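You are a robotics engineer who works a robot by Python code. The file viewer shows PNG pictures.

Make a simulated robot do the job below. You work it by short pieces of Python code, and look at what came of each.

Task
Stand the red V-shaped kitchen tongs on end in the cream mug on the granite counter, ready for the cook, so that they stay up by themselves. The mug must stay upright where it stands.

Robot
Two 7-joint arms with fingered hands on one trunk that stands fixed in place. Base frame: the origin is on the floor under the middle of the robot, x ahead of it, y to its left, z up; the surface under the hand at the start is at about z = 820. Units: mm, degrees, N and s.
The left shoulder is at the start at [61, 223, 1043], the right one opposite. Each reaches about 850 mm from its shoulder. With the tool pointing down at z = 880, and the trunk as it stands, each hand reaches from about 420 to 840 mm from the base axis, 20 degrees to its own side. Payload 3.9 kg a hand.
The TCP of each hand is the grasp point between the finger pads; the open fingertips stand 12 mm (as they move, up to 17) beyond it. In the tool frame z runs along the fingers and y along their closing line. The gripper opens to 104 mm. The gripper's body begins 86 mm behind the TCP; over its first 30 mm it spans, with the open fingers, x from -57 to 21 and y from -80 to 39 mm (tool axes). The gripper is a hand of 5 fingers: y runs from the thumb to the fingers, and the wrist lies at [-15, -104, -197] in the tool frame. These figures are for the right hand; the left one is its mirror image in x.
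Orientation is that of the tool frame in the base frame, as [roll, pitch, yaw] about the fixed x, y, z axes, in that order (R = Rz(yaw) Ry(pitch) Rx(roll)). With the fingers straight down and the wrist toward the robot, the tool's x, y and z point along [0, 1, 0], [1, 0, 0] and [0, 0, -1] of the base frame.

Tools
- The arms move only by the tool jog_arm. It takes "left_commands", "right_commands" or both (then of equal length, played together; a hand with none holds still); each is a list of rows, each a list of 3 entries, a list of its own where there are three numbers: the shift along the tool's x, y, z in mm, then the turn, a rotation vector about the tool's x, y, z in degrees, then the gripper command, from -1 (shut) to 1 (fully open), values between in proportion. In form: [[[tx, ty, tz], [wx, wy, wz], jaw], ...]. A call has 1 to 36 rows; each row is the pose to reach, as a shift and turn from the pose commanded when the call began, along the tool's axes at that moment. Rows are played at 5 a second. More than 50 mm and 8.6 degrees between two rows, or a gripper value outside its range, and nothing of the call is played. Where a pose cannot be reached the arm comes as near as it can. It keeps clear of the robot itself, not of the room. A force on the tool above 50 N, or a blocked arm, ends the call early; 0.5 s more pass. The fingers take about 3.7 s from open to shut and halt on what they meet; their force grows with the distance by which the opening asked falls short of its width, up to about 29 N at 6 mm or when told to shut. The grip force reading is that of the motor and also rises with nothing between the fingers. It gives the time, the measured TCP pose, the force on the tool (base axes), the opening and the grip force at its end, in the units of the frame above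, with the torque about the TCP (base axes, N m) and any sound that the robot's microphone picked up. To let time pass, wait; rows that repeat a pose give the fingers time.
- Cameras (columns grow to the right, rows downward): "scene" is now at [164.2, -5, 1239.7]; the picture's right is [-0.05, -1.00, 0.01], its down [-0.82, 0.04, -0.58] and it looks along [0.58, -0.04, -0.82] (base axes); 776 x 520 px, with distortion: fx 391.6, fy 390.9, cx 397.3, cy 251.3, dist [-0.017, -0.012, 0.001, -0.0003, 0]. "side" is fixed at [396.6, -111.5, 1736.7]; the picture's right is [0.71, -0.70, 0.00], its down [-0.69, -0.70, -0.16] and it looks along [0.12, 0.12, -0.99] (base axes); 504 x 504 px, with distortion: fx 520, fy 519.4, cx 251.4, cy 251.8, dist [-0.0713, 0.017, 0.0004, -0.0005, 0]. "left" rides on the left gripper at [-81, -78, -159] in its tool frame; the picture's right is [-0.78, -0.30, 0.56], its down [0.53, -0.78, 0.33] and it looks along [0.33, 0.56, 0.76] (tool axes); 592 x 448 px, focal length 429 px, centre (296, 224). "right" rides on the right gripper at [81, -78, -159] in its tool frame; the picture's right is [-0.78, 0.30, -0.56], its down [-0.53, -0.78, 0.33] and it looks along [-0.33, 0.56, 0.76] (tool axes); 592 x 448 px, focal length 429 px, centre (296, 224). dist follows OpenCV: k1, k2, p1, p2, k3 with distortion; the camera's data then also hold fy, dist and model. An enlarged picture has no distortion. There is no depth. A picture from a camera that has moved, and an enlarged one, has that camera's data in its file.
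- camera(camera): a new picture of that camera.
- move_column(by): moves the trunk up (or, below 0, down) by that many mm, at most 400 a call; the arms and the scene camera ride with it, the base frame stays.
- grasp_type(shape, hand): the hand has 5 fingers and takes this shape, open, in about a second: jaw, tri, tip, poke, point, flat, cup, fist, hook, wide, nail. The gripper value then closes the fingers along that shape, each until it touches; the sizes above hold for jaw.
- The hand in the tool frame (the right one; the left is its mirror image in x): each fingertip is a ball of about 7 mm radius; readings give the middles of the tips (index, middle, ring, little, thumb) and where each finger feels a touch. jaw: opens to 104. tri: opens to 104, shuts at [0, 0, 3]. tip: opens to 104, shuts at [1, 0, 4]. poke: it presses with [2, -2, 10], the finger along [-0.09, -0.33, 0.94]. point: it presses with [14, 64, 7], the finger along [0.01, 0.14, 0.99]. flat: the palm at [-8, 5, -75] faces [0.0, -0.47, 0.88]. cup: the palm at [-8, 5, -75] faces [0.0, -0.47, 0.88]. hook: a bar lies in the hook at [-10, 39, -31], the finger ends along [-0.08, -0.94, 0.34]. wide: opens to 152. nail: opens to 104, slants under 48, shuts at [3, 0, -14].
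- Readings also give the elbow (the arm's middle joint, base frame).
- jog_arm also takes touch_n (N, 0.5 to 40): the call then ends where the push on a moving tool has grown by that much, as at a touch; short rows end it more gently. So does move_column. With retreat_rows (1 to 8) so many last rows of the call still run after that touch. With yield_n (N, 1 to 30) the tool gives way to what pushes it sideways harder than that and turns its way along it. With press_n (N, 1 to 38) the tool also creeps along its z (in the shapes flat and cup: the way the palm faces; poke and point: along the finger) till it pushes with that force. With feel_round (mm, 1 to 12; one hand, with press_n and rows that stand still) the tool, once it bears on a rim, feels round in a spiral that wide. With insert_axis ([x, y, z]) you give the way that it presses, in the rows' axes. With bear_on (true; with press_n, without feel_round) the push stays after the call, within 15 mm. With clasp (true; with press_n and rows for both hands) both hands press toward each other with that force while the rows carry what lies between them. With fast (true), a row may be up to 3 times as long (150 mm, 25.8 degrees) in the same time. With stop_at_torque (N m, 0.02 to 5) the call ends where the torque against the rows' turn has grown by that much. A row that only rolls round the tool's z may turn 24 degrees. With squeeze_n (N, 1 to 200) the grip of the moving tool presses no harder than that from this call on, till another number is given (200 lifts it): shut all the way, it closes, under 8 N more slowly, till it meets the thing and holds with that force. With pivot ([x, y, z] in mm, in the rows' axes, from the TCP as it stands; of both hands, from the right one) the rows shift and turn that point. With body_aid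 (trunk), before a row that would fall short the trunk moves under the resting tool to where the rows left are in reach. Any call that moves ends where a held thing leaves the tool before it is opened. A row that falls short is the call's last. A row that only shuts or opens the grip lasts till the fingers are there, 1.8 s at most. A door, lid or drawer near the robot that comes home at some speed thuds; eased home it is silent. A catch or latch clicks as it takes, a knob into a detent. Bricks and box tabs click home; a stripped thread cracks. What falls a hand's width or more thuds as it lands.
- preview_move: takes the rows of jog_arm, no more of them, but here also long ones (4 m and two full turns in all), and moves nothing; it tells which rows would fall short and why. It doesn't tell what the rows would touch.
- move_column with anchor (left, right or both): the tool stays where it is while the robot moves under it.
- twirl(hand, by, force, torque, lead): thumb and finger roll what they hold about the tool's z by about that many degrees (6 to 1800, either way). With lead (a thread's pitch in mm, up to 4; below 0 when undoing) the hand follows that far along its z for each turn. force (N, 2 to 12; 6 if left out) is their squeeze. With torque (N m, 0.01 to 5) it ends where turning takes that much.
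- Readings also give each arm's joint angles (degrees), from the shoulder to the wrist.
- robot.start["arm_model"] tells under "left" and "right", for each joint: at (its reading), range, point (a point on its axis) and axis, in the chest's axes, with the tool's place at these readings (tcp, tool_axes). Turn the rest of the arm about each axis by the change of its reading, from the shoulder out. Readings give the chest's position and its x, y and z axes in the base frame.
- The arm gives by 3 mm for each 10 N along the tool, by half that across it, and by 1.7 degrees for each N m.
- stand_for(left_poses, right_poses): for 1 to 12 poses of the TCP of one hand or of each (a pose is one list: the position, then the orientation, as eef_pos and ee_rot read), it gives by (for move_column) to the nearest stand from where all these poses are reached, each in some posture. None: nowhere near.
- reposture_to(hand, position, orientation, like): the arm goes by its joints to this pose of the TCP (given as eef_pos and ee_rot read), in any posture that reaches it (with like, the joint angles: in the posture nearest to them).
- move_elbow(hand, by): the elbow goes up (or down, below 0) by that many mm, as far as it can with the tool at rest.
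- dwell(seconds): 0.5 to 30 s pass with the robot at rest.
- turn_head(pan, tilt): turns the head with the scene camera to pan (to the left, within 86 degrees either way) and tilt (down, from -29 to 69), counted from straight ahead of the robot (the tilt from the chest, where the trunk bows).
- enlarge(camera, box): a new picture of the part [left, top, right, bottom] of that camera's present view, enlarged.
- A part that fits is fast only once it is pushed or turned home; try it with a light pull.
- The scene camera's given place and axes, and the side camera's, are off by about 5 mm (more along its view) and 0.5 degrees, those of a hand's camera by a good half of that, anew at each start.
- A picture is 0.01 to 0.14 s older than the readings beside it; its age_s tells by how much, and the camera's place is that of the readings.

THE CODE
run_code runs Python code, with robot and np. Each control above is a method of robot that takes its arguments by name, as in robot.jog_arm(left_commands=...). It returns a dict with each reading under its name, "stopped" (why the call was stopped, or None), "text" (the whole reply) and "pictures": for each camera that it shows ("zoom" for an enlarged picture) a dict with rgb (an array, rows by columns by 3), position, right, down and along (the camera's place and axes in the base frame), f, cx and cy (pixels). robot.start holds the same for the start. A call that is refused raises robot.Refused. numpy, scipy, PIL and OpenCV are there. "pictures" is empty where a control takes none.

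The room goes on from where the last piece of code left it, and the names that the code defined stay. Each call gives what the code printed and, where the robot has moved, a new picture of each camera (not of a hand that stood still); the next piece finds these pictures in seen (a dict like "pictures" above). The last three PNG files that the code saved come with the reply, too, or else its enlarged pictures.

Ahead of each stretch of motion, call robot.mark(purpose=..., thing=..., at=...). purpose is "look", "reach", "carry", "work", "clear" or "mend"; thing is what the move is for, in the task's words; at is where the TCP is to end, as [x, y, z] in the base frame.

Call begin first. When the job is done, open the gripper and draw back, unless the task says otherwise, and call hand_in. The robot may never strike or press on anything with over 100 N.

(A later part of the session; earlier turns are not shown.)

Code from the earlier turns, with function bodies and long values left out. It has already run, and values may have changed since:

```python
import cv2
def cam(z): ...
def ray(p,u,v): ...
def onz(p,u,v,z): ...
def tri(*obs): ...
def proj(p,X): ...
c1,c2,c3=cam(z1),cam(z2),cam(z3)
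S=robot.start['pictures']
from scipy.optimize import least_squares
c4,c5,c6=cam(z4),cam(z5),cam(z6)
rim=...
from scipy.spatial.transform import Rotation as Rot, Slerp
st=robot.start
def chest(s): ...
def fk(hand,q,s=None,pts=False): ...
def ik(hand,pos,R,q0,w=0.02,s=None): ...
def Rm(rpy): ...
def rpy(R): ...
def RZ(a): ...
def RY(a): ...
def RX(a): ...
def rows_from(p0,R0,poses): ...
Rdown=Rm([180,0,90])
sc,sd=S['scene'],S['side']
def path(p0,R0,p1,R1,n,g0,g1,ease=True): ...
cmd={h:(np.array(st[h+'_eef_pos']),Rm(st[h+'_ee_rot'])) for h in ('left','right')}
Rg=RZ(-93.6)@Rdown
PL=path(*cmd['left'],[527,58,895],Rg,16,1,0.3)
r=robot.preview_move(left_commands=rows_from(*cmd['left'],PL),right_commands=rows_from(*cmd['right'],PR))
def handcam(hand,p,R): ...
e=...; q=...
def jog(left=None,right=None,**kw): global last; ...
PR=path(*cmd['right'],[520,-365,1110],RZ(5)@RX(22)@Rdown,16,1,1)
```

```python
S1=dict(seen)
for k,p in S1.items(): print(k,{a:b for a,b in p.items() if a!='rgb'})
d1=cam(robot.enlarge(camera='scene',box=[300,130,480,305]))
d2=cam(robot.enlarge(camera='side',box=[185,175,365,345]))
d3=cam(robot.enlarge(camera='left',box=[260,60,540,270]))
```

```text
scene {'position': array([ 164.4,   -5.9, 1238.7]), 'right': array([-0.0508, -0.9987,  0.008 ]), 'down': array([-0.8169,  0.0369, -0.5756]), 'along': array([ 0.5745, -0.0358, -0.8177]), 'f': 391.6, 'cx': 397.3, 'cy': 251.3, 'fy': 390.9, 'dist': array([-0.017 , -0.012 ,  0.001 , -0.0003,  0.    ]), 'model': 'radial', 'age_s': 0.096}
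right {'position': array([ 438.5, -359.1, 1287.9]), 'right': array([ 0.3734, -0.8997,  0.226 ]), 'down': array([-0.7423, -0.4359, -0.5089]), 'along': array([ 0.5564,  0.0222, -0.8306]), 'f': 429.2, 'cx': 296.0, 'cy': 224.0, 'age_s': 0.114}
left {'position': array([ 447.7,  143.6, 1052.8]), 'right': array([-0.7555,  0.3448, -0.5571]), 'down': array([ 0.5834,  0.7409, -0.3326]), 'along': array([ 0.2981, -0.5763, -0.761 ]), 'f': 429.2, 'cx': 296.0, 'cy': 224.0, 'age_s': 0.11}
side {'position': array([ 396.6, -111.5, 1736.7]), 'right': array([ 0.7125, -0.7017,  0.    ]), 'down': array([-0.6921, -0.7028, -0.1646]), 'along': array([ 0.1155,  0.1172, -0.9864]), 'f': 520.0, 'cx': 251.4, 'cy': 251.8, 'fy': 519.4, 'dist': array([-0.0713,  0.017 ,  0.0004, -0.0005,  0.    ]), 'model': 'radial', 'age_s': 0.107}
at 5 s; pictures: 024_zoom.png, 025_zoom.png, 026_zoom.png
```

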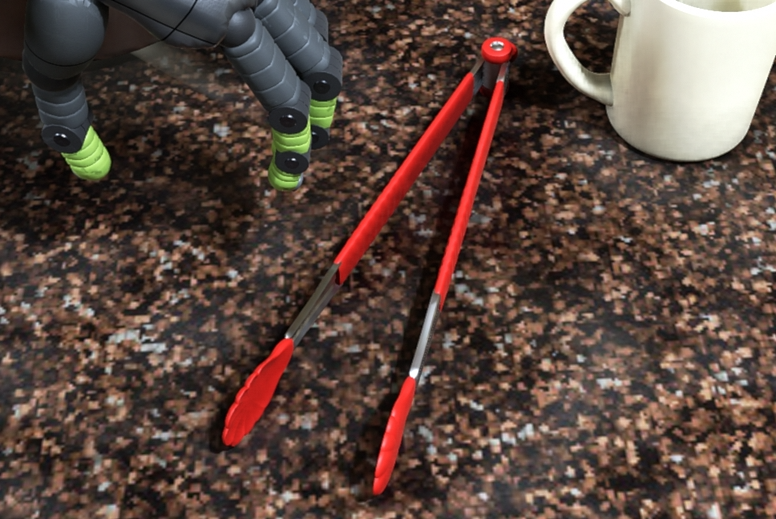

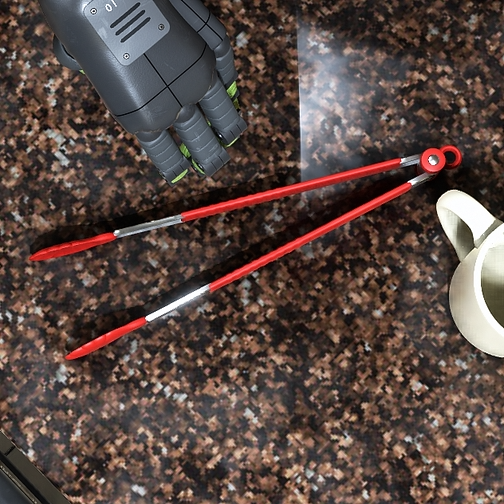

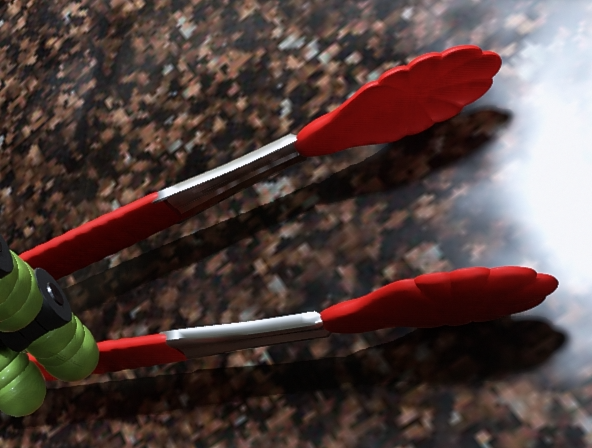

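```python
def projv(p,X):
    X=np.asarray(X,float)-p['position'];w=X@p['along']
    x=X@p['right']/w;y=X@p['down']/w
    if p.get('dist') is not None:
        k1,k2,p1,p2,k3=p['dist'];r2=x*x+y*y;s=1+k1*r2+k2*r2*r2
        x,y=x*s+2*p1*x*y+p2*(r2+2*x*x),y*s+p1*(r2+2*y*y)+2*p2*x*y
    return np.stack([p['cx']+p['f']*x,p['cy']+p.get('fy',p['f'])*y],-1),w
Z0=818;xs=np.arange(330,860.);ys=np.arange(-460,400.)
GX,GY=np.meshgrid(xs,ys,indexing='ij');G=np.stack([GX,GY,np.full_like(GX,Z0)],-1)
def top(p):
    uv,w=projv(p,G);g=cv2.cvtColor(np.asarray(p['rgb'],np.uint8),cv2.COLOR_RGB2GRAY).astype(np.float32)
    H,W=g.shape;m=(w>0)&(uv[...,0]>1)&(uv[...,0]<W-2)&(uv[...,1]>1)&(uv[...,1]<H-2)
    t=cv2.remap(np.log(g+15),uv[...,0].astype(np.float32),uv[...,1].astype(np.float32),cv2.INTER_LINEAR)
    t=cv2.GaussianBlur(t,(0,0),1.3)-cv2.GaussianBlur(t,(0,0),6)
    return t,m
def match(pa,pb,h=18,sr=16,step=22,th=0.7):
    (ta,ma),(tb,mb)=top(pa),top(pb);out=[]
    for i in range(h+sr,len(xs)-h-sr,step):
        for j in range(h+sr,len(ys)-h-sr,step):
            if not ma[i-h:i+h+1,j-h:j+h+1].all() or not mb[i-h-5:i+h+6,j-h-5:j+h+6].all(): continue
            c=cv2.matchTemplate(tb[i-h-sr:i+h+sr+1,j-h-sr:j+h+sr+1],ta[i-h:i+h+1,j-h:j+h+1],cv2.TM_CCOEFF_NORMED)
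            a,b=np.unravel_index(c.argmax(),c.shape)
            if c[a,b]<th or a in(0,2*sr) or b in (0,2*sr): continue
            da=0.5*(c[a-1,b]-c[a+1,b])/(c[a-1,b]-2*c[a,b]+c[a+1,b]);db=0.5*(c[a,b-1]-c[a,b+1])/(c[a,b-1]-2*c[a,b]+c[a,b+1])
            Xa=G[i,j];Xb=Xa+[a+da-sr,b+db-sr,0]
            out.append((projv(pa,Xa)[0],projv(pb,Xb)[0],Xb-Xa))
    return out
views=[('scene',S['scene']),('side',S['side']),('left',S['left']),('right',S['right']),('scene',S1['scene']),('side',S1['side']),('left',S1['left']),('right',S1['right'])]
M=[]
def addpair(a,b):
    m=match(views[a][1],views[b][1])
    if len(m)>3:
        M.append((a,b,np.array([ray(views[a][1],*x[0])[1] for x in m]),np.array([ray(views[b][1],*x[1])[1] for x in m])))
        print(a,b,len(m),np.median([x[2] for x in m],0).round(1))
for a,b in [(0,1),(0,2),(0,3),(1,2),(1,3),(4,5),(4,6),(4,7),(5,6),(5,7),(2,6),(3,7),(0,6),(1,6),(0,4)]: addpair(a,b)
names=['scene','side','left','right']
def corr(name,p,x):
    k=names.index(name);d=x[6*k:6*k+6];C=np.array([p['right'],p['down'],p['along']]).T
    return p['position']+C@d[:3],Rot.from_rotvec(C@np.radians(d[3:])).as_matrix()
sig=np.array([3,3,6,.35,.35,.35]*2+[1.8,1.8,3,.2,.2,.2]*2)
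def res(x):
    z=x[24];out=[x[:24]/sig,[(z-820)/8]];E=x[25:].reshape(-1,6);out.append((E/[.3,.3,.3,.04,.04,.04]).ravel())
    for a,b,da,db in M:
        P=[]
        for i,d in ((a,da),(b,db)):
            o,R=corr(*views[i],x)
            if views[i][0]!='side': o=o+E[i,:3];R=Rot.from_rotvec(np.radians(E[i,3:])).as_matrix()@R
            dd=d@R.T;P.append(o+dd*((z-o[2])/dd[:,2])[:,None])
        e=(P[0]-P[1])[:,:2].ravel()/0.5
        out.append(np.sign(e)*np.sqrt(np.log1p(e*e)))
    return np.concatenate(out)
def solve():
    global BX
    x0=np.r_[np.zeros(24),818,np.zeros(6*len(views))]
    r=least_squares(res,x0);BX=r.x
    cov=np.linalg.inv(r.jac.T@r.jac)
    print(BX[:24].reshape(4,6).round(2),'z',BX[24].round(1),'+-',np.sqrt(cov[24,24]).round(1),np.median(abs(r.fun)));print(BX[25:].reshape(-1,6).round(2))
solve()
def fix(name,p):
    o,R=corr(name,p,BX);q=dict(p);q['position']=o
    for k in ('right','down','along'): q[k]=R@p[k]
    return q
e1,e2,e3=fix('scene',d1),fix('side',d2),fix('left',d3)
print('hinge',tri((e1,497,45),(e2,433,160)))
print('old hinge',tri((fix('scene',c1),411,44),(fix('side',c2),422,88),(fix('left',c6),242,120)))
print('tipL',tri((e1,228,445),(e2,30,258),(e3,558,283)))
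print('tipR',tri((e1,377,494),(e2,65,358),(e3,501,60)))
print('L red end',tri((e1,337,264),(e2,181,216),(e3,165,335)))
print('R red end',tri((e1,437,293),(e2,207,286),(e3,160,194)))
print('L head start',tri((e1,287,338),(e2,114,234),(e3,320,314)))
print('R head start',tri((e1,411,377),(e2,145,318),(e3,297,136)))
```

```text
0 1 384 [ 6.7 -3.8  0. ]
0 2 100 [12.7 -6.4  0. ]
0 3 144 [  4. -11.   0.]
1 2 89 [ 3.8 -4.   0. ]
1 3 126 [-2.8 -4.5  0. ]
4 5 405 [ 5.8 -4.9  0. ]
4 6 85 [  3.9 -11.    0. ]
4 7 132 [  5.  -10.6   0. ]
5 6 88 [-1.6 -6.3  0. ]
5 7 176 [-1.3 -4.2  0. ]
3 7 156 [1.  0.1 0. ]
0 6 70 [  3.6 -11.4   0. ]
1 6 58 [-1.6 -6.   0. ]
0 4 589 [-0.1  0.   0. ]
[[ 2.4  -3.47 -2.62  0.06  0.38  0.48]
 [ 0.39 -2.06 -2.78 -0.26  0.08  0.21]
 [ 0.    2.58  0.34 -0.04  0.12  0.15]
 [ 0.67 -2.65 -4.88 -0.24  0.12  0.19]] z 817.0 +- 1.0 0.1272613233456129
[[-0.09 -0.01  0.01 -0.   -0.   -0.  ]
 [ 0.   -0.    0.   -0.    0.    0.  ]
 [-0.17 -0.06 -0.17 -0.02  0.01  0.01]
 [-0.1   0.31  0.41 -0.   -0.04 -0.01]
 [ 0.12 -0.02  0.02 -0.    0.   -0.01]
 [-0.   -0.   -0.    0.   -0.   -0.  ]
 [ 0.09 -0.13  0.14 -0.   -0.02 -0.01]
 [ 0.15 -0.12 -0.41 -0.    0.04  0.01]]
hinge (array([642.1, -86.8, 846.6]), [0.2, 0.2])
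old hinge (array([627. ,  49.4, 845.9]), [0.1, 0.5, 0.5])
tipL (array([418.5,  49.2, 828.4]), [0.9, 1.1, 0.8])
tipR (array([390.9, -11.9, 829.6]), [0.7, 0.4, 0.5])
L red end (array([5.054e+02, 3.000e-01, 8.386e+02]), [0.1, 0.1, 0.1])
R red end (array([485.4, -43.1, 838.9]), [0.7, 0.4, 0.5])
L head start (array([467. ,  22.8, 835.6]), [0.4, 0.6, 0.5])
R head start (array([443.5, -29.5, 835.7]), [0.1, 0.5, 0.5])
at 5 s; pictures: none, as the robot has not moved
```

```python
for k,(c,pts) in rim.items():
    for z in (905,908,911):
        P=np.array([onz(fix(k,c),u,v,z)[:2] for u,v in pts])
        print(k,z,least_squares(lambda q:np.linalg.norm(P-q[:2],axis=1)-q[2],[*P.mean(0),40]).x.round(1))
print('handle out',onz(e2,446,190,875),onz(e2,437,200,875),onz(e2,458,190,875),'ring',onz(e2,451,156,831))
Rg=RZ(-90-24)@Rdown
cmd['left']=(np.array(last['left_eef_pos']),cmd['left'][1])
robot.mark(purpose='reach',thing='red V-shaped kitchen tongs',at=[541.6,-42.1,831])
P=path(*cmd['left'],[541.6,-42.1,868],Rg,8,0.3,0.3)
r2=jog(left=P)
```

```text
side 905 [ 619.9 -182.7   40.1]
side 908 [ 619.1 -182.4   39.9]
side 911 [ 618.3 -182.1   39.8]
scene 905 [ 625.5 -184.3   41.3]
scene 908 [ 621.4 -182.7   40.9]
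scene 911 [ 617.3 -181.2   40.5]
right 905 [ 620.4 -182.6   40.5]
right 908 [ 618.9 -182.4   40.2]
right 911 [ 617.5 -182.2   39.9]
handle out [ 626.47311221 -106.10479079  875.        ] [ 618.12314276 -106.51532769  875.        ] [ 631.64750331 -111.23795826  875.        ] ring [656.43657381 -92.84748613 831.        ]
clock: 6.8
left_eef_pos: [541.8, -43.2, 867.4]
left_ee_rot: [-179.8, -0.2, -23.9]
left_wrist_force: [0.6, 0.3, -0.7]
left_moment: [-0.05, 0.0, 0.02]
left_finger_gap: 66.2
left_grip_force: 0.0
left_shape: jaw
left_fingertips: [[-6.4, 41.9, 4.0], [11.1, 40.4, 3.2], [26.8, 41.1, -0.1], [42.2, 40.1, -12.2], [0.2, -42.3, 3.3]]
left_joint angles: [85.4, 5.6, -54.5, 61.3, 92.9, -94.4, -61.2]
left_elbow: [379.5, 241.0, 971.8]
right_eef_pos: [518.9, -367.5, 1111.2]
right_ee_rot: [-179.9, -22.0, 94.9]
right_wrist_force: [-0.3, -0.5, -0.4]
right_moment: [0.01, -0.03, -0.03]
right_finger_gap: 103.8
right_grip_force: 0.0
right_shape: jaw
right_fingertips: [[5.3, 57.5, 2.8], [-10.7, 59.1, 4.8], [-27.6, 59.5, -0.4], [-43.1, 56.9, -19.1], [-0.9, -59.8, 2.0]]
right_joint angles: [108.7, 64.7, -52.4, 83.4, -83.6, 93.6, -154.7]
right_elbow: [209.0, -513.4, 1077.7]
left joints allow a turn about the tool's z of: [40.0, -210.0]
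trunk travel left (down, up): [-168.0, 223.0]
chest position: [23.7, -1.9, 1049.4]
chest axes: [[0.9836, 0.0004, -0.1802], [0.0, 1.0, 0.0019], [0.1802, -0.0019, 0.9836]]
head pan, tilt: [-3.0, 44.5]
at 7 s; pictures: scene, left, side
```

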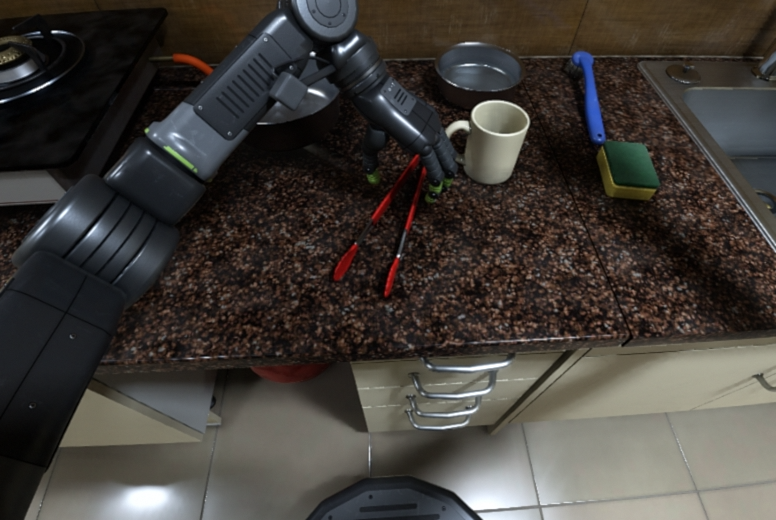

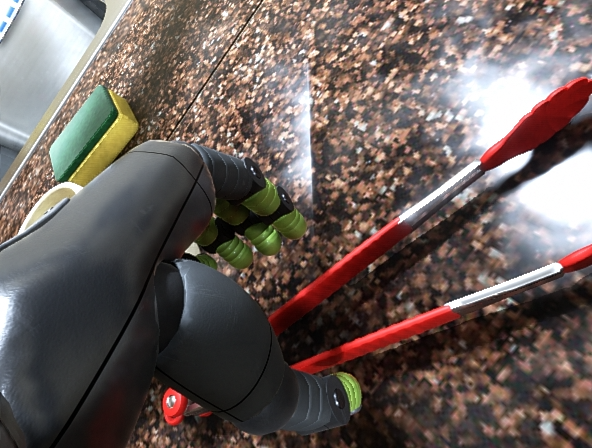

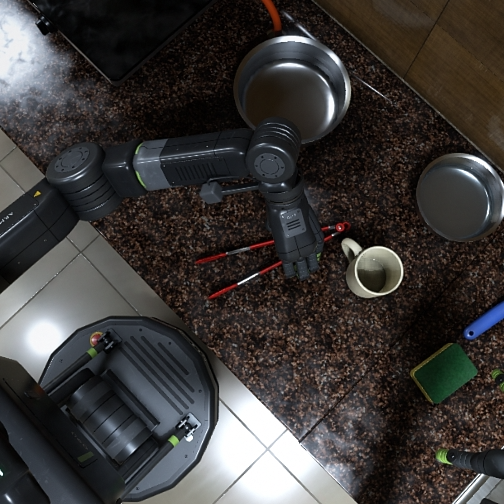

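```python
lc=fix('left',seen['left'])
chk=[onz(lc,170,402,846),onz(lc,445,305,838.6),onz(lc,397,219,838.9)]
print([c.round(1) for c in chk])
assert np.linalg.norm(chk[1][:2]-[505.4,0.3])<5 and np.linalg.norm(chk[2][:2]-[485.4,-43.1])<5
pg=np.array([541.6,-41.6,831.5])
r3=jog(left=path(*cmd['left'],pg,Rg,6,0.3,0.3,ease=False),touch_n=5)
if not r3['stopped']:
    r4=jog(left=[(pg,Rg,-1)]*4,squeeze_n=16)
```

```text
[array([644. , -85.8, 846. ]), array([506.9,  -0.9, 838.6]), array([487.7, -44.1, 838.9])]
clock: 8.6
left_eef_pos: [543.7, -41.9, 831.4]
left_ee_rot: [-179.9, -0.1, -24.0]
left_wrist_force: [0.0, -0.1, 1.5]
left_moment: [-0.04, 0.0, -0.05]
left_finger_gap: 66.4
left_grip_force: 0.0
left_shape: jaw
left_fingertips: [[-6.4, 41.9, 4.0], [11.1, 40.4, 3.2], [26.8, 41.1, -0.1], [42.2, 40.1, -12.2], [0.2, -42.3, 3.3]]
left_touch: [-, [8.6, 40.3, 11.7], -, -, -]
left_joint angles: [82.1, 5.8, -55.3, 60.8, 91.2, -92.2, -63.9]
left_elbow: [376.8, 238.7, 949.5]
right_eef_pos: [518.9, -367.8, 1111.1]
right_ee_rot: [-179.9, -22.1, 94.8]
right_wrist_force: [0.4, 0.2, 0.6]
right_moment: [-0.01, 0.0, 0.04]
right_finger_gap: 103.8
right_grip_force: 0.1
right_shape: jaw
right_fingertips: [[5.3, 57.5, 2.8], [-10.7, 59.1, 4.8], [-27.6, 59.5, -0.4], [-43.1, 56.9, -19.1], [-0.9, -59.8, 2.0]]
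right_joint angles: [108.7, 64.7, -52.4, 83.4, -83.6, 93.6, -154.8]
right_elbow: [209.0, -513.4, 1077.7]
left joints allow a turn about the tool's z of: [40.0, -220.0]
trunk travel left (down, up): [-168.0, 223.0]
chest position: [23.6, -2.0, 1049.4]
chest axes: [[0.9836, 0.0004, -0.1802], [0.0, 1.0, 0.002], [0.1802, -0.002, 0.9836]]
head pan, tilt: [-3.0, 44.5]
clock: 11.2
left_eef_pos: [543.6, -41.6, 830.6]
left_ee_rot: [-179.8, -0.1, -23.9]
left_wrist_force: [-0.2, 0.6, -1.1]
left_mean force: [-0.27, -0.35, 0.71]
left_moment: [0.02, -0.04, 0.01]
left_finger_gap: 21.3
left_grip_force: 16.0
left_shape: jaw
left_fingertips: [[-5.9, 13.7, 2.8], [10.8, 14.1, 1.3], [27.5, 17.2, -1.1], [44.0, 37.3, -11.9], [-1.0, -9.0, 0.4]]
left_touch: [[-7.1, 9.0, 2.0], [10.8, 8.5, 0.8], -, -, [-0.3, -3.2, 1.7]]
left_joint angles: [82.1, 5.9, -55.3, 60.8, 91.1, -92.2, -63.8]
left_elbow: [376.8, 238.7, 949.5]
right_eef_pos: [518.9, -367.7, 1111.2]
right_ee_rot: [-179.9, -22.1, 94.8]
right_wrist_force: [-0.1, -0.3, 0.5]
right_mean force: [-0.05, -0.01, -0.11]
right_moment: [0.0, 0.0, -0.01]
right_finger_gap: 103.8
right_grip_force: 0.0
right_shape: jaw
right_fingertips: [[5.3, 57.5, 2.8], [-10.7, 59.1, 4.8], [-27.6, 59.5, -0.4], [-43.1, 56.9, -19.1], [-0.9, -59.8, 2.0]]
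right_joint angles: [108.7, 64.7, -52.4, 83.4, -83.6, 93.6, -154.7]
right_elbow: [209.0, -513.4, 1077.7]
left joints allow a turn about the tool's z of: [40.0, -220.0]
trunk travel left (down, up): [-168.0, 223.0]
chest position: [23.8, -2.0, 1049.4]
chest axes: [[0.9836, 0.0004, -0.1803], [0.0, 1.0, 0.002], [0.1803, -0.002, 0.9836]]
head pan, tilt: [-3.0, 44.5]
at 11 s; pictures: scene, left, side
```

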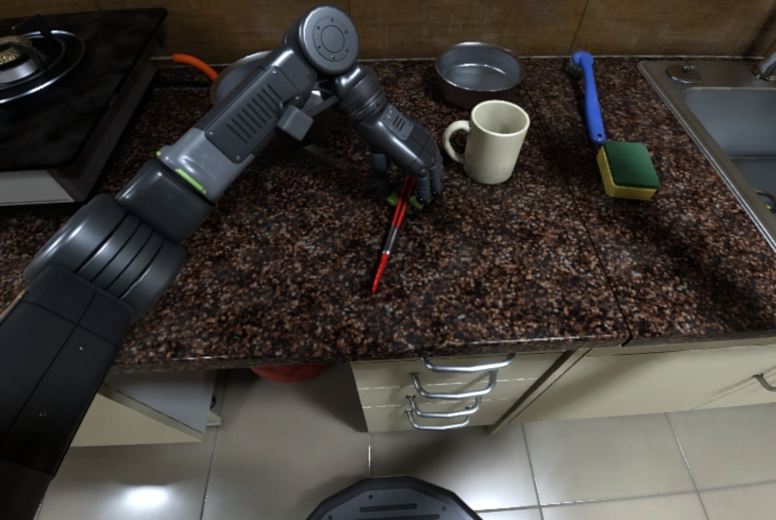

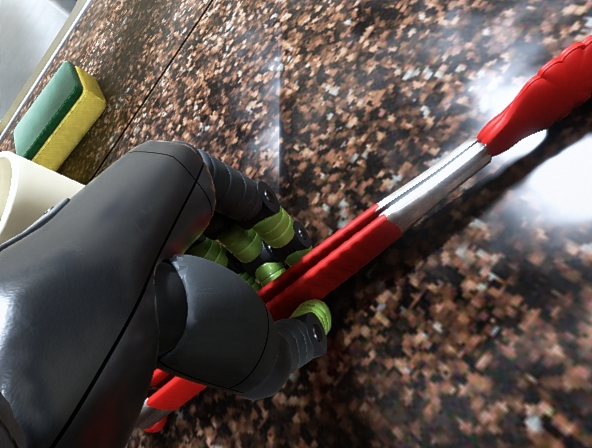

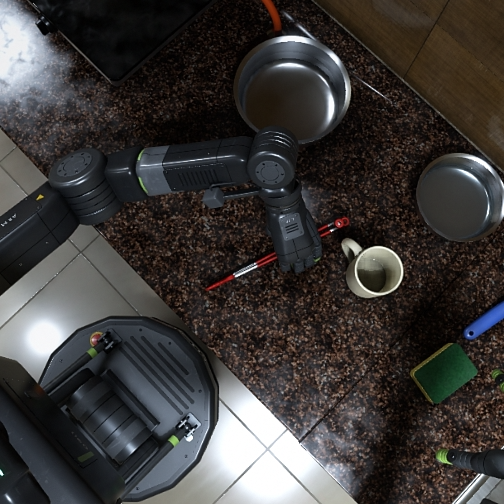

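```python
S2=dict(seen)
g1=cam(robot.enlarge(camera='scene',box=[340,165,460,305]))
g2=cam(robot.enlarge(camera='side',box=[195,175,365,335]))
g3=cam(robot.enlarge(camera='left',box=[120,130,520,440]))
```

```text
at 11 s; pictures: 032_zoom.png, 033_zoom.png, 034_zoom.png
```

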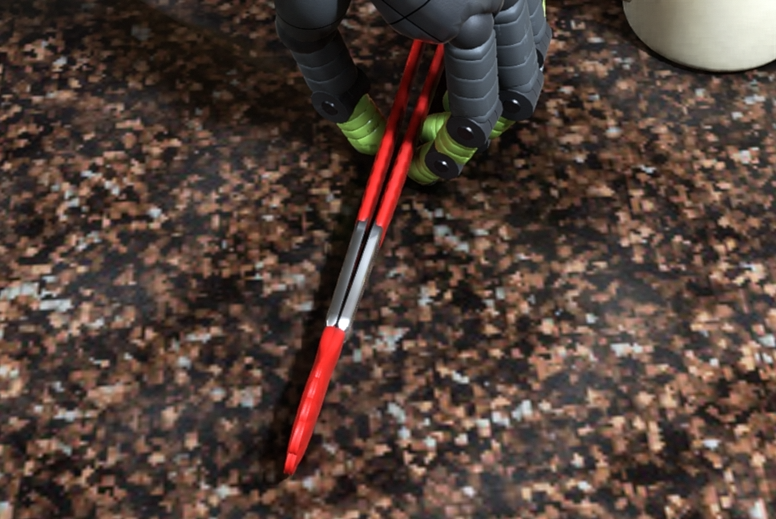

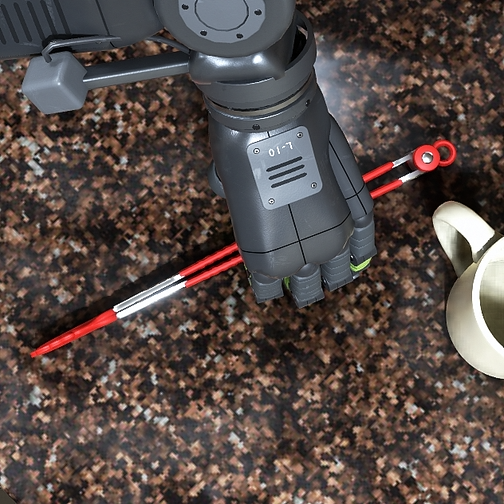

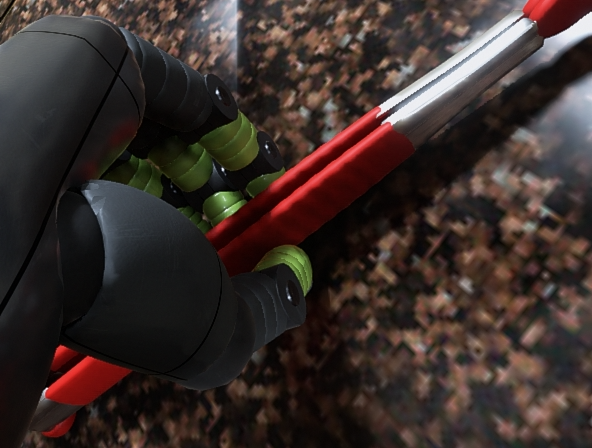

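```python
f1,f2,f3=fix('scene',g1),fix('side',g2),fix('left',g3)
tip,er=tri((f1,288,475),(f2,32,355));hin=onz(f2,427,157,846);hin[2]=831.5
print(tip,er,hin)
pm,Rmm=np.array(last['left_eef_pos']),Rm(last['left_ee_rot'])
tipT=Rmm.T@(tip-pm);hinT=Rmm.T@(hin-pm);ax=(hinT-tipT)/np.linalg.norm(hinT-tipT)
print(tipT,hinT,ax)
MUG=np.array([618.5,-182.2])
def upright(head,ax):
    zt=np.array([0,0,1.]);zt=zt-ax*(zt@ax);zt/=np.linalg.norm(zt)
    A=np.array([ax,np.cross(zt,ax),zt]).T
    zb=RZ(head)@[1,0,0];up=np.array([0,0,1.])
    return np.array([up,np.cross(zb,up),zb]).T@A.T
def carry(head,n=24):
    Ru=upright(head,ax);p0,R0=cmd['left'];p3=np.r_[MUG,940]-Ru@tipT
    p1=p0+[-5,5,150];p2=p3+[-55,85,5];sl=Slerp([0,1],Rot.from_matrix([R0,Ru]));out=[]
    for i in range(1,n+1):
        t=i/n;s=min(1,0.8*(3*t*t-2*t**3)+0.2*t)
        p=(1-s)**3*p0+3*s*(1-s)**2*p1+3*s*s*(1-s)*p2+s**3*p3
        u=np.clip((t-0.15)/0.85,0,1);u=min(1,0.7*(3*u*u-2*u**3)+0.3*u)
        out.append((p,sl(u).as_matrix(),-1))
    return out
for head in (-15,0,10):
    P=carry(head);q=np.array(last['left_joint angles'])
    print(head,robot.preview_move(left_commands=rows_from(*cmd['left'],P+[(P[-1][0]-[0,0,k],P[-1][1],-1) for k in (40,80,120)]))['text'][:90])
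    for i,(p,R,g) in enumerate(P+[(P[-1][0]-[0,0,k],P[-1][1],-1) for k in (40,80,120)]):
        q,e=ik('left',p,R,q,s=last)
        if i%3==2: print('  ',p.round(),'tip',(p+R@tipT).round(),'cam',(p+R@[-81,-78,-159]).round(),q.round(),'elb',fk('left',q,last,True)[2][3].round())
```

```text
[398.1   2.3 827.7] [0.3, 0.3] [646.90633709 -80.83811143 831.5       ]
[-150.8144979    18.82144172    2.57109977] [110.34662074  -5.98252765  -0.68653125] [ 0.99544334 -0.09454296 -0.01241681]
-15 every row is in reach
left fingertips at the last pose, as now bent (base frame): [[620.0,
   [541. -41. 858.] tip [396.   3. 855.] cam [ 499.   63. 1017.] [ 84.   6. -54.  61.  92. -94. -62.] elb [379. 237. 964.]
   [542. -44. 907.] tip [397.  -1. 889.] cam [ 485.   64. 1058.] [ 88.   7. -53.  66.  92. -94. -59.] elb [382. 245. 983.]
   [547. -55. 965.] tip [409. -15. 916.] cam [ 460.   61. 1094.] [ 91.   9. -51.  75.  88. -89. -57.] elb [ 384.  256. 1003.]
   [ 558.  -76. 1020.] tip [438. -42. 933.] cam [ 440.   49. 1111.] [ 93.   9. -50.  83.  81. -82. -57.] elb [ 386.  261. 1018.]
   [ 574. -104. 1061.] tip [485. -81. 940.] cam [ 435.   25. 1103.] [ 94.   9. -50.  89.  70. -72. -58.] elb [ 386.  258. 1020.]
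   [ 593. -136. 1084.] tip [ 540. -124.  942.] cam [ 448.   -6. 1075.] [ 92.   7. -53.  92.  56. -61. -59.] elb [ 386.  248. 1006.]
   [ 609. -163. 1092.] tip [ 590. -162.  941.] cam [ 470.  -36. 1042.] [ 88.   5. -55.  92.  42. -50. -61.] elb [383. 234. 984.]
   [ 619. -178. 1092.] tip [ 618. -182.  940.] cam [ 487.  -54. 1021.] [ 85.   3. -56.  90.  33. -43. -61.] elb [380. 223. 966.]
   [ 619. -178.  972.] tip [ 618. -182.  820.] cam [487. -54. 901.] [ 70.   5. -60.  91.  21. -34. -61.] elb [348. 232. 886.]
0 every row is in reach
left fingertips at the last pose, as now bent (base frame): [[622.0,
   [541. -41. 858.] tip [396.   3. 855.] cam [ 499.   63. 1017.] [ 84.   6. -54.  61.  92. -94. -62.] elb [379. 237. 964.]
   [542. -44. 907.] tip [397.  -3. 889.] cam [ 483.   61. 1059.] [ 88.   7. -53.  67.  91. -94. -58.] elb [383. 245. 984.]
   [547. -55. 965.] tip [407. -20. 916.] cam [ 453.   53. 1097.] [ 92.   9. -52.  76.  86. -89. -54.] elb [ 385.  255. 1007.]
   [ 557.  -76. 1020.] tip [436. -50. 933.] cam [ 427.   32. 1116.] [ 95.   9. -52.  84.  77. -83. -50.] elb [ 387.  257. 1028.]
   [ 573. -105. 1061.] tip [482. -89. 940.] cam [ 415.   -0. 1107.] [ 97.   8. -55.  90.  62. -75. -46.] elb [ 388.  249. 1038.]
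   [ 592. -136. 1084.] tip [ 539. -130.  942.] cam [ 423.  -38. 1078.] [ 97.   5. -59.  93.  44. -67. -43.] elb [ 388.  234. 1033.]
   [ 608. -163. 1092.] tip [ 589. -164.  941.] cam [ 442.  -73. 1044.] [ 94.   2. -64.  92.  25. -60. -39.] elb [ 388.  214. 1016.]
   [ 618. -178. 1092.] tip [ 618. -182.  940.] cam [ 458.  -92. 1021.] [ 91.  -0. -66.  90.  13. -56. -36.] elb [ 385.  201. 1001.]
   [ 618. -178.  972.] tip [ 618. -182.  820.] cam [458. -92. 901.] [ 77.   2. -72.  91.  -3. -50. -30.] elb [365. 212. 920.]
10 every row is in reach
left fingertips at the last pose, as now bent (base frame): [[623.0,
   [541. -41. 858.] tip [396.   3. 855.] cam [ 499.   63. 1017.] [ 84.   6. -54.  61.  92. -94. -62.] elb [379. 237. 964.]
   [542. -44. 907.] tip [396.  -4. 890.] cam [ 482.   60. 1060.] [ 88.   7. -53.  67.  91. -93. -58.] elb [383. 245. 985.]
   [546. -55. 965.] tip [406. -23. 916.] cam [ 449.   47. 1099.] [ 92.   8. -53.  76.  85. -90. -51.] elb [ 385.  254. 1010.]
   [ 557.  -76. 1020.] tip [434. -55. 933.] cam [ 419.   20. 1119.] [ 97.   8. -54.  85.  74. -84. -46.] elb [ 387.  253. 1036.]
   [ 572. -105. 1061.] tip [481. -94. 940.] cam [ 405.  -19. 1110.] [100.   6. -58.  90.  58. -78. -40.] elb [ 388.  240. 1052.]
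   [ 591. -136. 1084.] tip [ 538. -134.  942.] cam [ 411.  -62. 1080.] [101.   3. -64.  92.  39. -72. -34.] elb [ 389.  219. 1054.]
   [ 608. -163. 1092.] tip [ 589. -166.  941.] cam [ 429. -100. 1044.] [ 99.  -1. -70.  90.  20. -68. -28.] elb [ 388.  195. 1044.]
   [ 617. -178. 1092.] tip [ 619. -182.  940.] cam [ 445. -122. 1021.] [ 98.  -4. -73.  87.   9. -66. -24.] elb [ 386.  179. 1035.]
   [ 617. -178.  972.] tip [ 619. -182.  820.] cam [ 445. -122.  901.] [ 85.  -2. -82.  88.  -7. -62. -15.] elb [377. 188. 963.]
at 11 s; pictures: scene, side
```

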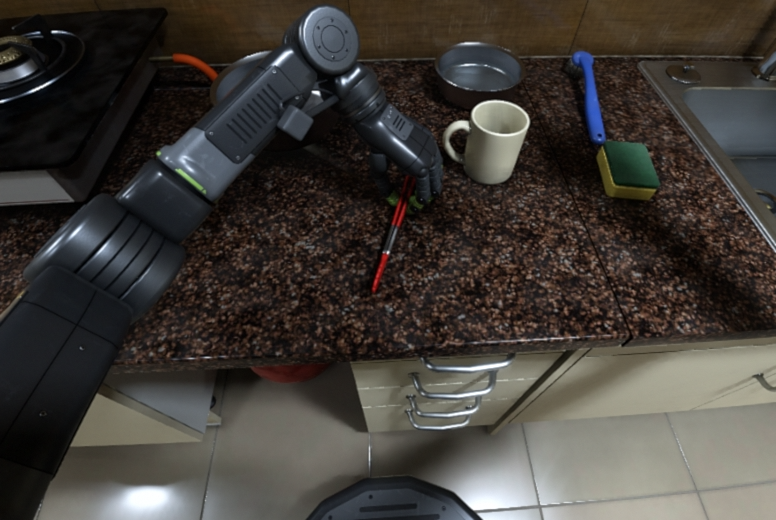

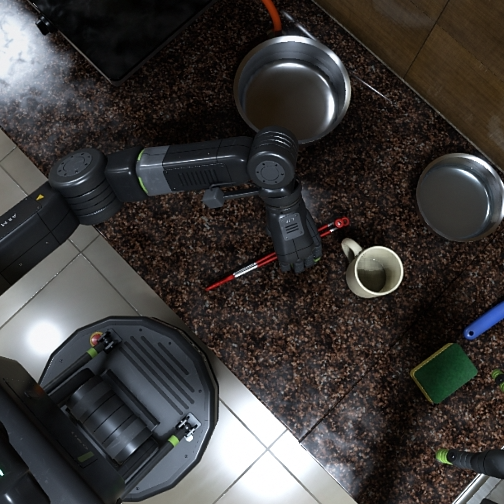

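```python
P=carry(5)
robot.mark(purpose='carry',thing='red V-shaped kitchen tongs',at=[float(v) for v in P[-1][0]])
r5=jog(left=P)
```

```text
clock: 16.6
left_eef_pos: [619.2, -177.8, 1091.2]
left_ee_rot: [-95.1, -84.5, -80.0]
left_wrist_force: [-0.4, -0.5, -2.0]
left_moment: [0.03, -0.02, 0.03]
left_finger_gap: 11.1
left_grip_force: 15.2
left_shape: jaw
left_fingertips: [[-6.6, 11.6, 3.9], [11.6, 11.0, 4.0], [27.5, 12.3, -1.4], [42.8, 31.2, -12.4], [0.4, -9.9, 1.6]]
left_touch: [[-6.5, 7.7, 2.9], [10.5, 5.9, 3.8], -, -, [-0.4, -5.0, 2.3]]
left_joint angles: [95.3, -1.4, -70.9, 89.3, 10.4, -60.4, -28.4]
left_elbow: [388.2, 196.8, 1022.6]
right_eef_pos: [518.9, -367.6, 1111.1]
right_ee_rot: [-179.9, -22.1, 94.8]
right_wrist_force: [0.1, 0.6, -0.3]
right_moment: [0.02, 0.04, 0.03]
right_finger_gap: 103.8
right_grip_force: 0.1
right_shape: jaw
right_fingertips: [[5.3, 57.5, 2.8], [-10.7, 59.1, 4.8], [-27.6, 59.5, -0.4], [-43.1, 56.9, -19.1], [-0.9, -59.8, 2.0]]
right_joint angles: [108.3, 64.8, -52.6, 83.5, -83.7, 93.3, -154.7]
right_elbow: [211.5, -513.1, 1077.9]
left joints allow a turn about the tool's z of: [70.0, -80.0]
trunk travel left (down, up): [-168.0, 223.0]
chest position: [22.9, -3.1, 1049.7]
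chest axes: [[0.9841, 0.0005, -0.1777], [0.0, 1.0, 0.0025], [0.1777, -0.0025, 0.9841]]
head pan, tilt: [-3.0, 44.5]
at 17 s; pictures: scene, left, side
```

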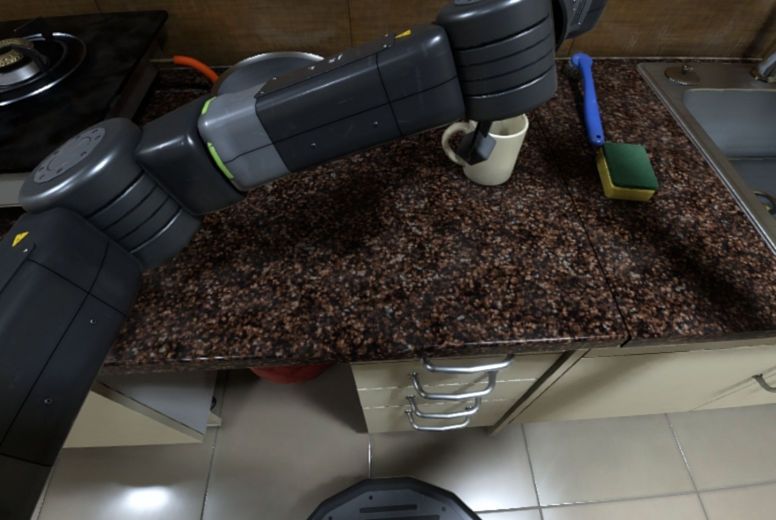

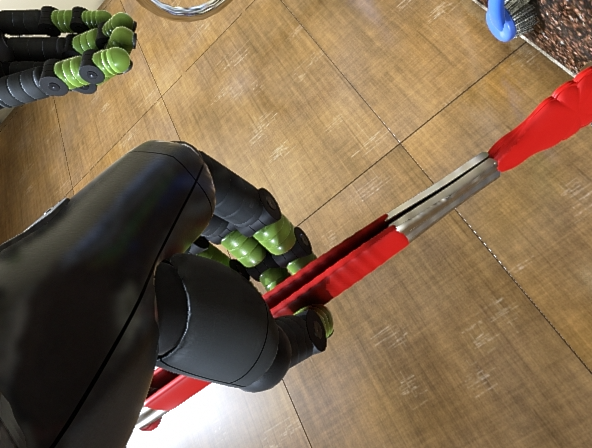

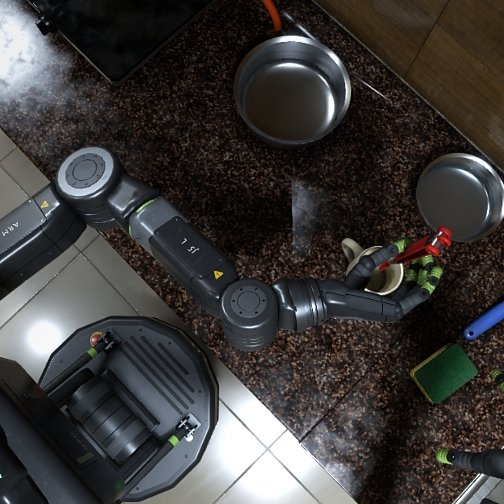

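```python
S3=dict(seen)
h1=cam(robot.enlarge(camera='right',box=[0,0,300,290]))
h2=cam(robot.enlarge(camera='side',box=[335,210,465,325]))
h3=cam(robot.enlarge(camera='left',box=[230,50,592,350]))
pm,Rmm=np.array(last['left_eef_pos']),Rm(last['left_ee_rot'])
for n,c in (('right',h1),('side',h2)):
    print(n,proj(fix(n,c),pm+Rmm@tipT),proj(fix(n,c),pm+Rmm@hinT),proj(fix(n,c),np.r_[MUG,909]))
```

```text
right [172.09513636 290.34359857] [  43.86740719 -262.45188093] [176.36937944 320.36351919]
side [189.83767738 248.32163538] [428.92666188 127.32767812] [168.21764465 261.88871909]
at 17 s; pictures: 041_zoom.png, 042_zoom.png, 043_zoom.png
```

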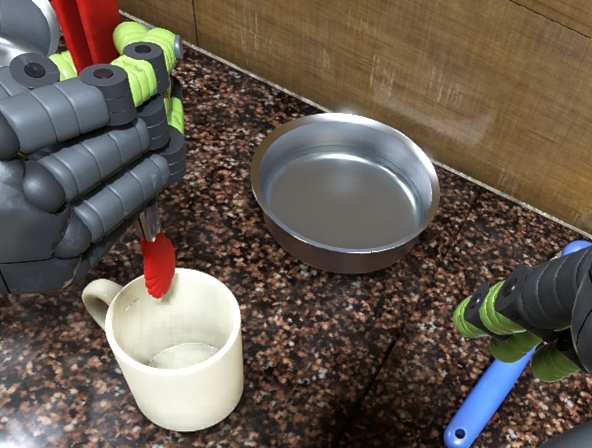

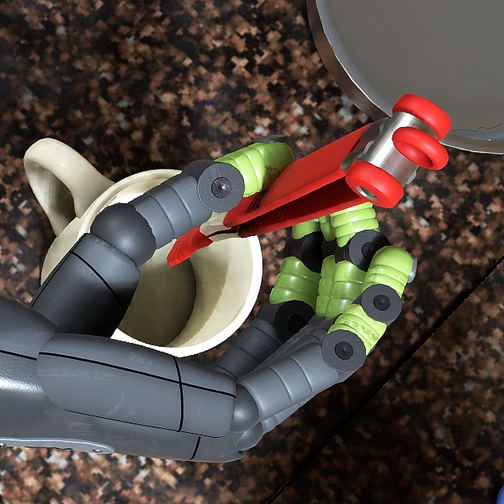

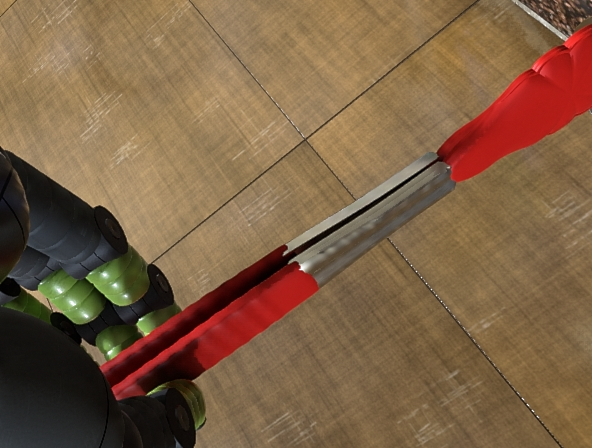

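```python
k1,k2,k3=fix('right',h1),fix('side',h2),fix('left',h3)
tip,er=tri((k1,157,298),(k2,170,264));print(tip,er)
print('head start',tri((k1,151,239),(k2,208,233),(k3,445,165)))
hin=onz(k2,398,151,tip[2]+261);print(hin,'caps',onz(k2,424,115,tip[2]+261),onz(k2,372,188,tip[2]+261))
print('mug rim',[least_squares(lambda q:np.linalg.norm(np.array([onz(k1,u,v,909.5)[:2] for u,v in [(175,268),(241,320),(105,325),(175,375),(125,287),(222,284),(225,354),(128,360)]])-q[:2],axis=1)-q[2],[620,-180,40]).x.round(1)])
```

```text
[ 609.3 -180.4  944. ] [0.2, 0.2]
head start (array([ 616.6, -177.8,  992.4]), [2.7, 1.3, 3.5])
[ 607.42007645 -180.35899015 1205.        ] caps [ 620.06302932 -178.65656434 1205.        ] [ 594.64510171 -182.23793069 1205.        ]
mug rim [array([ 618.8, -181.3,   39.9])]
at 17 s; pictures: none, as the robot has not moved
```

```python
p0,Ru=cmd['left']
pa=p0+[8,-1,-95]
robot.mark(purpose='carry',thing='red V-shaped kitchen tongs',at=[float(v) for v in pa-[0,0,24]])
P=[]
for i in range(1,9):
    t=i/8;s=0.6*(3*t*t-2*t**3)+0.4*t;u=min(1,t*2.5)
    P.append((p0+[8*u,-1*u,-95*s],Ru,-1))
r6=jog(left=P)
if not r6['stopped']:
    r7=jog(left=path(pa,Ru,pa-[0,0,32],Ru,16,-1,-1,ease=False),touch_n=2.5)
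h1=cam(robot.enlarge(camera='right',box=[0,10,300,300]))
h2=cam(robot.enlarge(camera='side',box=[325,215,445,325]))
```

```text
clock: 18.6
left_eef_pos: [626.7, -180.2, 996.9]
left_ee_rot: [-96.0, -84.4, -79.3]
left_wrist_force: [-0.6, -0.4, -0.7]
left_moment: [-0.01, 0.02, -0.01]
left_finger_gap: 11.0
left_grip_force: 15.9
left_shape: jaw
left_fingertips: [[-6.8, 12.3, 4.2], [9.9, 10.2, 4.2], [26.8, 11.7, 0.6], [42.0, 30.5, -12.9], [0.4, -9.9, 1.6]]
left_touch: [[-7.0, 7.7, 2.7], [10.1, 5.7, 2.7], [27.2, 6.1, -1.0], -, [-0.2, -4.7, 2.5]]
left_joint angles: [85.2, -0.2, -76.4, 89.1, -2.1, -55.8, -22.3]
left_elbow: [377.9, 200.7, 959.7]
right_eef_pos: [518.9, -367.7, 1111.2]
right_ee_rot: [-179.9, -22.1, 94.8]
right_wrist_force: [0.5, 0.0, 0.3]
right_moment: [0.05, -0.02, 0.0]
right_finger_gap: 103.8
right_grip_force: 0.1
right_shape: jaw
right_fingertips: [[5.3, 57.5, 2.8], [-10.7, 59.1, 4.8], [-27.6, 59.5, -0.4], [-43.1, 56.9, -19.1], [-0.9, -59.8, 2.0]]
right_joint angles: [108.4, 64.8, -52.5, 83.5, -83.7, 93.4, -154.7]
right_elbow: [211.5, -513.1, 1077.9]
left joints allow a turn about the tool's z of: [80.0, -80.0]
trunk travel left (down, up): [-168.0, 223.0]
chest position: [23.1, -3.0, 1049.3]
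chest axes: [[0.984, 0.0004, -0.1782], [0.0, 1.0, 0.0025], [0.1782, -0.0025, 0.984]]
head pan, tilt: [-3.0, 44.5]
clock: 21.2
left_eef_pos: [627.1, -179.0, 979.6]
left_ee_rot: [-97.1, -84.5, -78.2]
left_wrist_force: [-0.4, 0.1, -0.8]
left_moment: [0.03, 0.01, -0.01]
left_finger_gap: 11.1
left_grip_force: 15.9
left_shape: jaw
left_fingertips: [[-6.1, 11.0, 2.6], [8.9, 10.7, 3.0], [26.7, 11.2, -0.9], [42.5, 29.2, -11.9], [0.6, -10.8, 1.4]]
left_touch: [[-6.9, 7.2, 2.9], [9.6, 6.5, 2.8], [26.6, 5.2, -0.9], -, [0.3, -4.7, 2.5]]
left_joint angles: [83.1, -0.1, -77.1, 88.8, -4.6, -55.1, -21.3]
left_elbow: [374.3, 205.3, 950.5]
right_eef_pos: [519.1, -367.8, 1110.8]
right_ee_rot: [-179.9, -22.1, 94.8]
right_wrist_force: [-0.5, 0.7, 0.2]
right_moment: [-0.02, 0.01, 0.0]
right_finger_gap: 103.8
right_grip_force: 0.0
right_shape: jaw
right_fingertips: [[5.3, 57.5, 2.8], [-10.7, 59.1, 4.8], [-27.6, 59.5, -0.4], [-43.1, 56.9, -19.1], [-0.9, -59.8, 2.0]]
right_joint angles: [108.4, 64.7, -52.6, 83.4, -83.7, 93.4, -154.8]
right_elbow: [211.5, -513.1, 1077.9]
left joints allow a turn about the tool's z of: [80.0, -80.0]
trunk travel left (down, up): [-169.0, 223.0]
chest position: [23.0, -3.0, 1049.3]
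chest axes: [[0.984, 0.0004, -0.1782], [0.0, 1.0, 0.0025], [0.1782, -0.0025, 0.984]]
head pan, tilt: [-3.0, 44.5]
stopped in row 11 (left hand): the force on the tool changed by as much as was asked; the commanded pose now lies on the row's line, as far along as the tool got
at 21 s; pictures: scene, left, side, 046_zoom.png, 047_zoom.png
```

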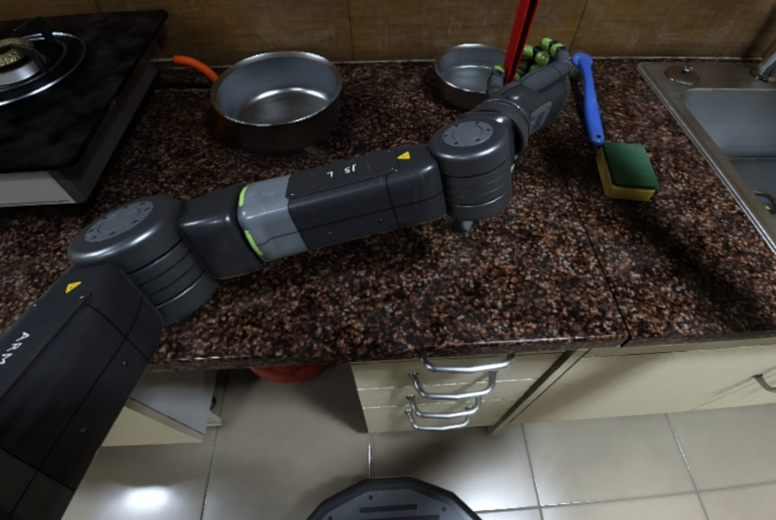

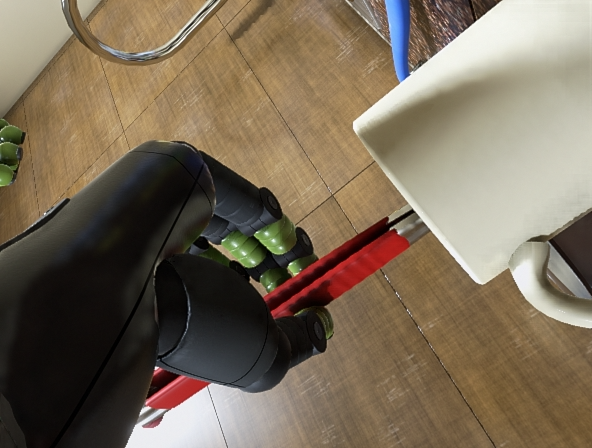

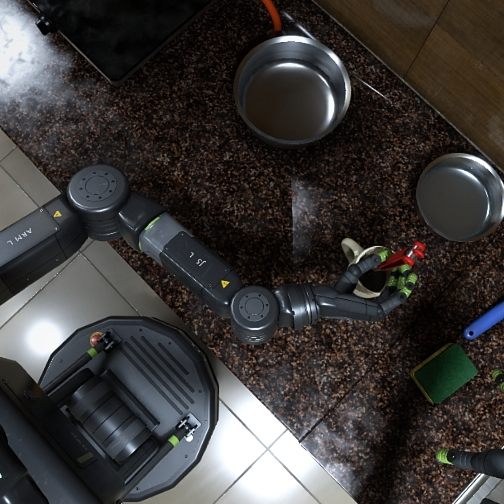

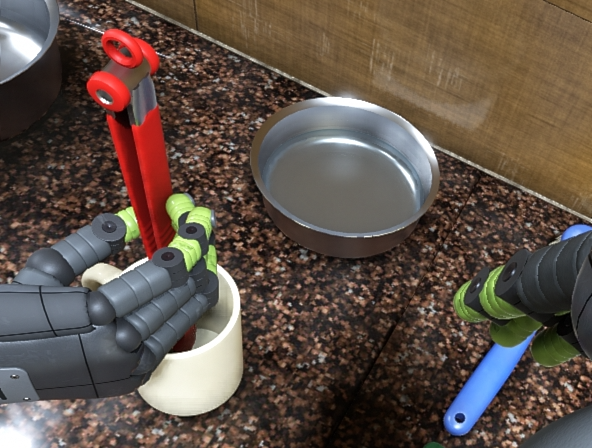

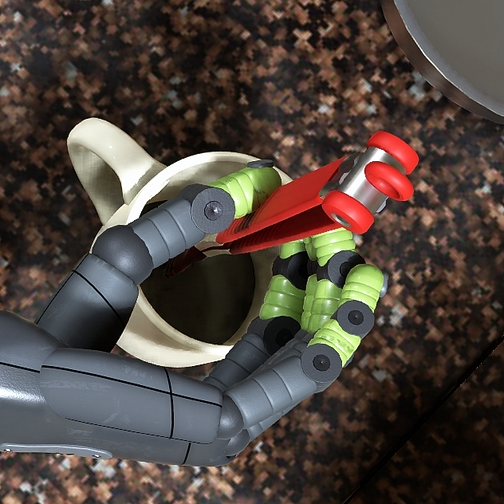

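```python
bot={'right':(c5,[(215,197),(260,187),(310,196),(350,222),(372,260),(378,300)]),'side':(c3,[(180,208),(225,200),(275,215),(310,255),(323,300),(310,350)])}
for k,(c,pts) in bot.items():
    r=least_squares(lambda q:np.linalg.norm(np.array([onz(fix(k,c),u,v,q[0])[:2] for u,v in pts])-MUG,axis=1)-q[1],[825,34]);print(k,r.x.round(1),r.fun.round(1))
k1,k2=fix('right',h1),fix('side',h2)
print('ring',tri((k1,121,47),(k2,388,180)),'near cap',tri((k1,103,97),(k2,341,219)))
print('tip',onz(k2,161,274,828))
```

```text
right [823.2  33.4] [-0.2 -0.4 -0.2  0.3 -0.   0.4]
side [824.8  33.4] [-0.1 -0.3  0.1 -0.3  0.2  0.3]
ring (array([ 619.1, -185.6, 1100.6]), [0.4, 0.4]) near cap (array([ 604.6, -185.2, 1085.8]), [0.0, 0.0])
tip [ 613.90853036 -176.42360686  828.        ]
at 21 s; pictures: none, as the robot has not moved
```

```python
p0,Ru=cmd['left']
robot.mark(purpose='clear',thing='red V-shaped kitchen tongs',at=[float(v) for v in p0])
r8=jog(left=[(p0,Ru,g) for g in np.linspace(-0.7,0.8,14)])
h1=cam(robot.enlarge(camera='right',box=[0,10,300,300]))
h2=cam(robot.enlarge(camera='side',box=[315,195,465,335]))
```

```text
clock: 26.8
left_eef_pos: [627.0, -178.9, 979.9]
left_ee_rot: [-96.1, -84.5, -79.2]
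left_wrist_force: [-1.2, 0.2, 0.1]
left_mean force: [0.17, 0.13, -0.06]
left_moment: [-0.03, 0.02, 0.0]
left_finger_gap: 94.8
left_grip_force: 0.1
left_shape: jaw
left_fingertips: [[-6.0, 53.7, 4.0], [11.4, 54.1, 3.7], [27.8, 53.6, -0.1], [41.8, 51.3, -16.3], [0.1, -54.8, 3.4]]
left_joint angles: [83.1, -0.1, -77.1, 88.9, -4.6, -55.1, -21.3]
left_elbow: [374.3, 205.3, 950.5]
right_eef_pos: [518.9, -367.7, 1111.1]
right_ee_rot: [-179.9, -22.1, 94.8]
right_wrist_force: [-1.0, -0.5, 0.1]
right_mean force: [0.01, -0.06, 0.1]
right_moment: [0.01, -0.03, 0.0]
right_finger_gap: 103.8
right_grip_force: 0.1
right_shape: jaw
right_fingertips: [[5.3, 57.5, 2.8], [-10.7, 59.1, 4.8], [-27.6, 59.5, -0.4], [-43.1, 56.9, -19.1], [-0.9, -59.8, 2.0]]
right_joint angles: [108.4, 64.7, -52.5, 83.5, -83.7, 93.4, -154.7]
right_elbow: [211.5, -513.1, 1077.9]
left joints allow a turn about the tool's z of: [80.0, -80.0]
trunk travel left (down, up): [-169.0, 223.0]
chest position: [22.9, -3.0, 1049.3]
chest axes: [[0.984, 0.0004, -0.178], [0.0, 1.0, 0.0025], [0.178, -0.0024, 0.984]]
head pan, tilt: [-3.0, 44.5]
at 27 s; pictures: scene, left, side, 050_zoom.png, 051_zoom.png
```

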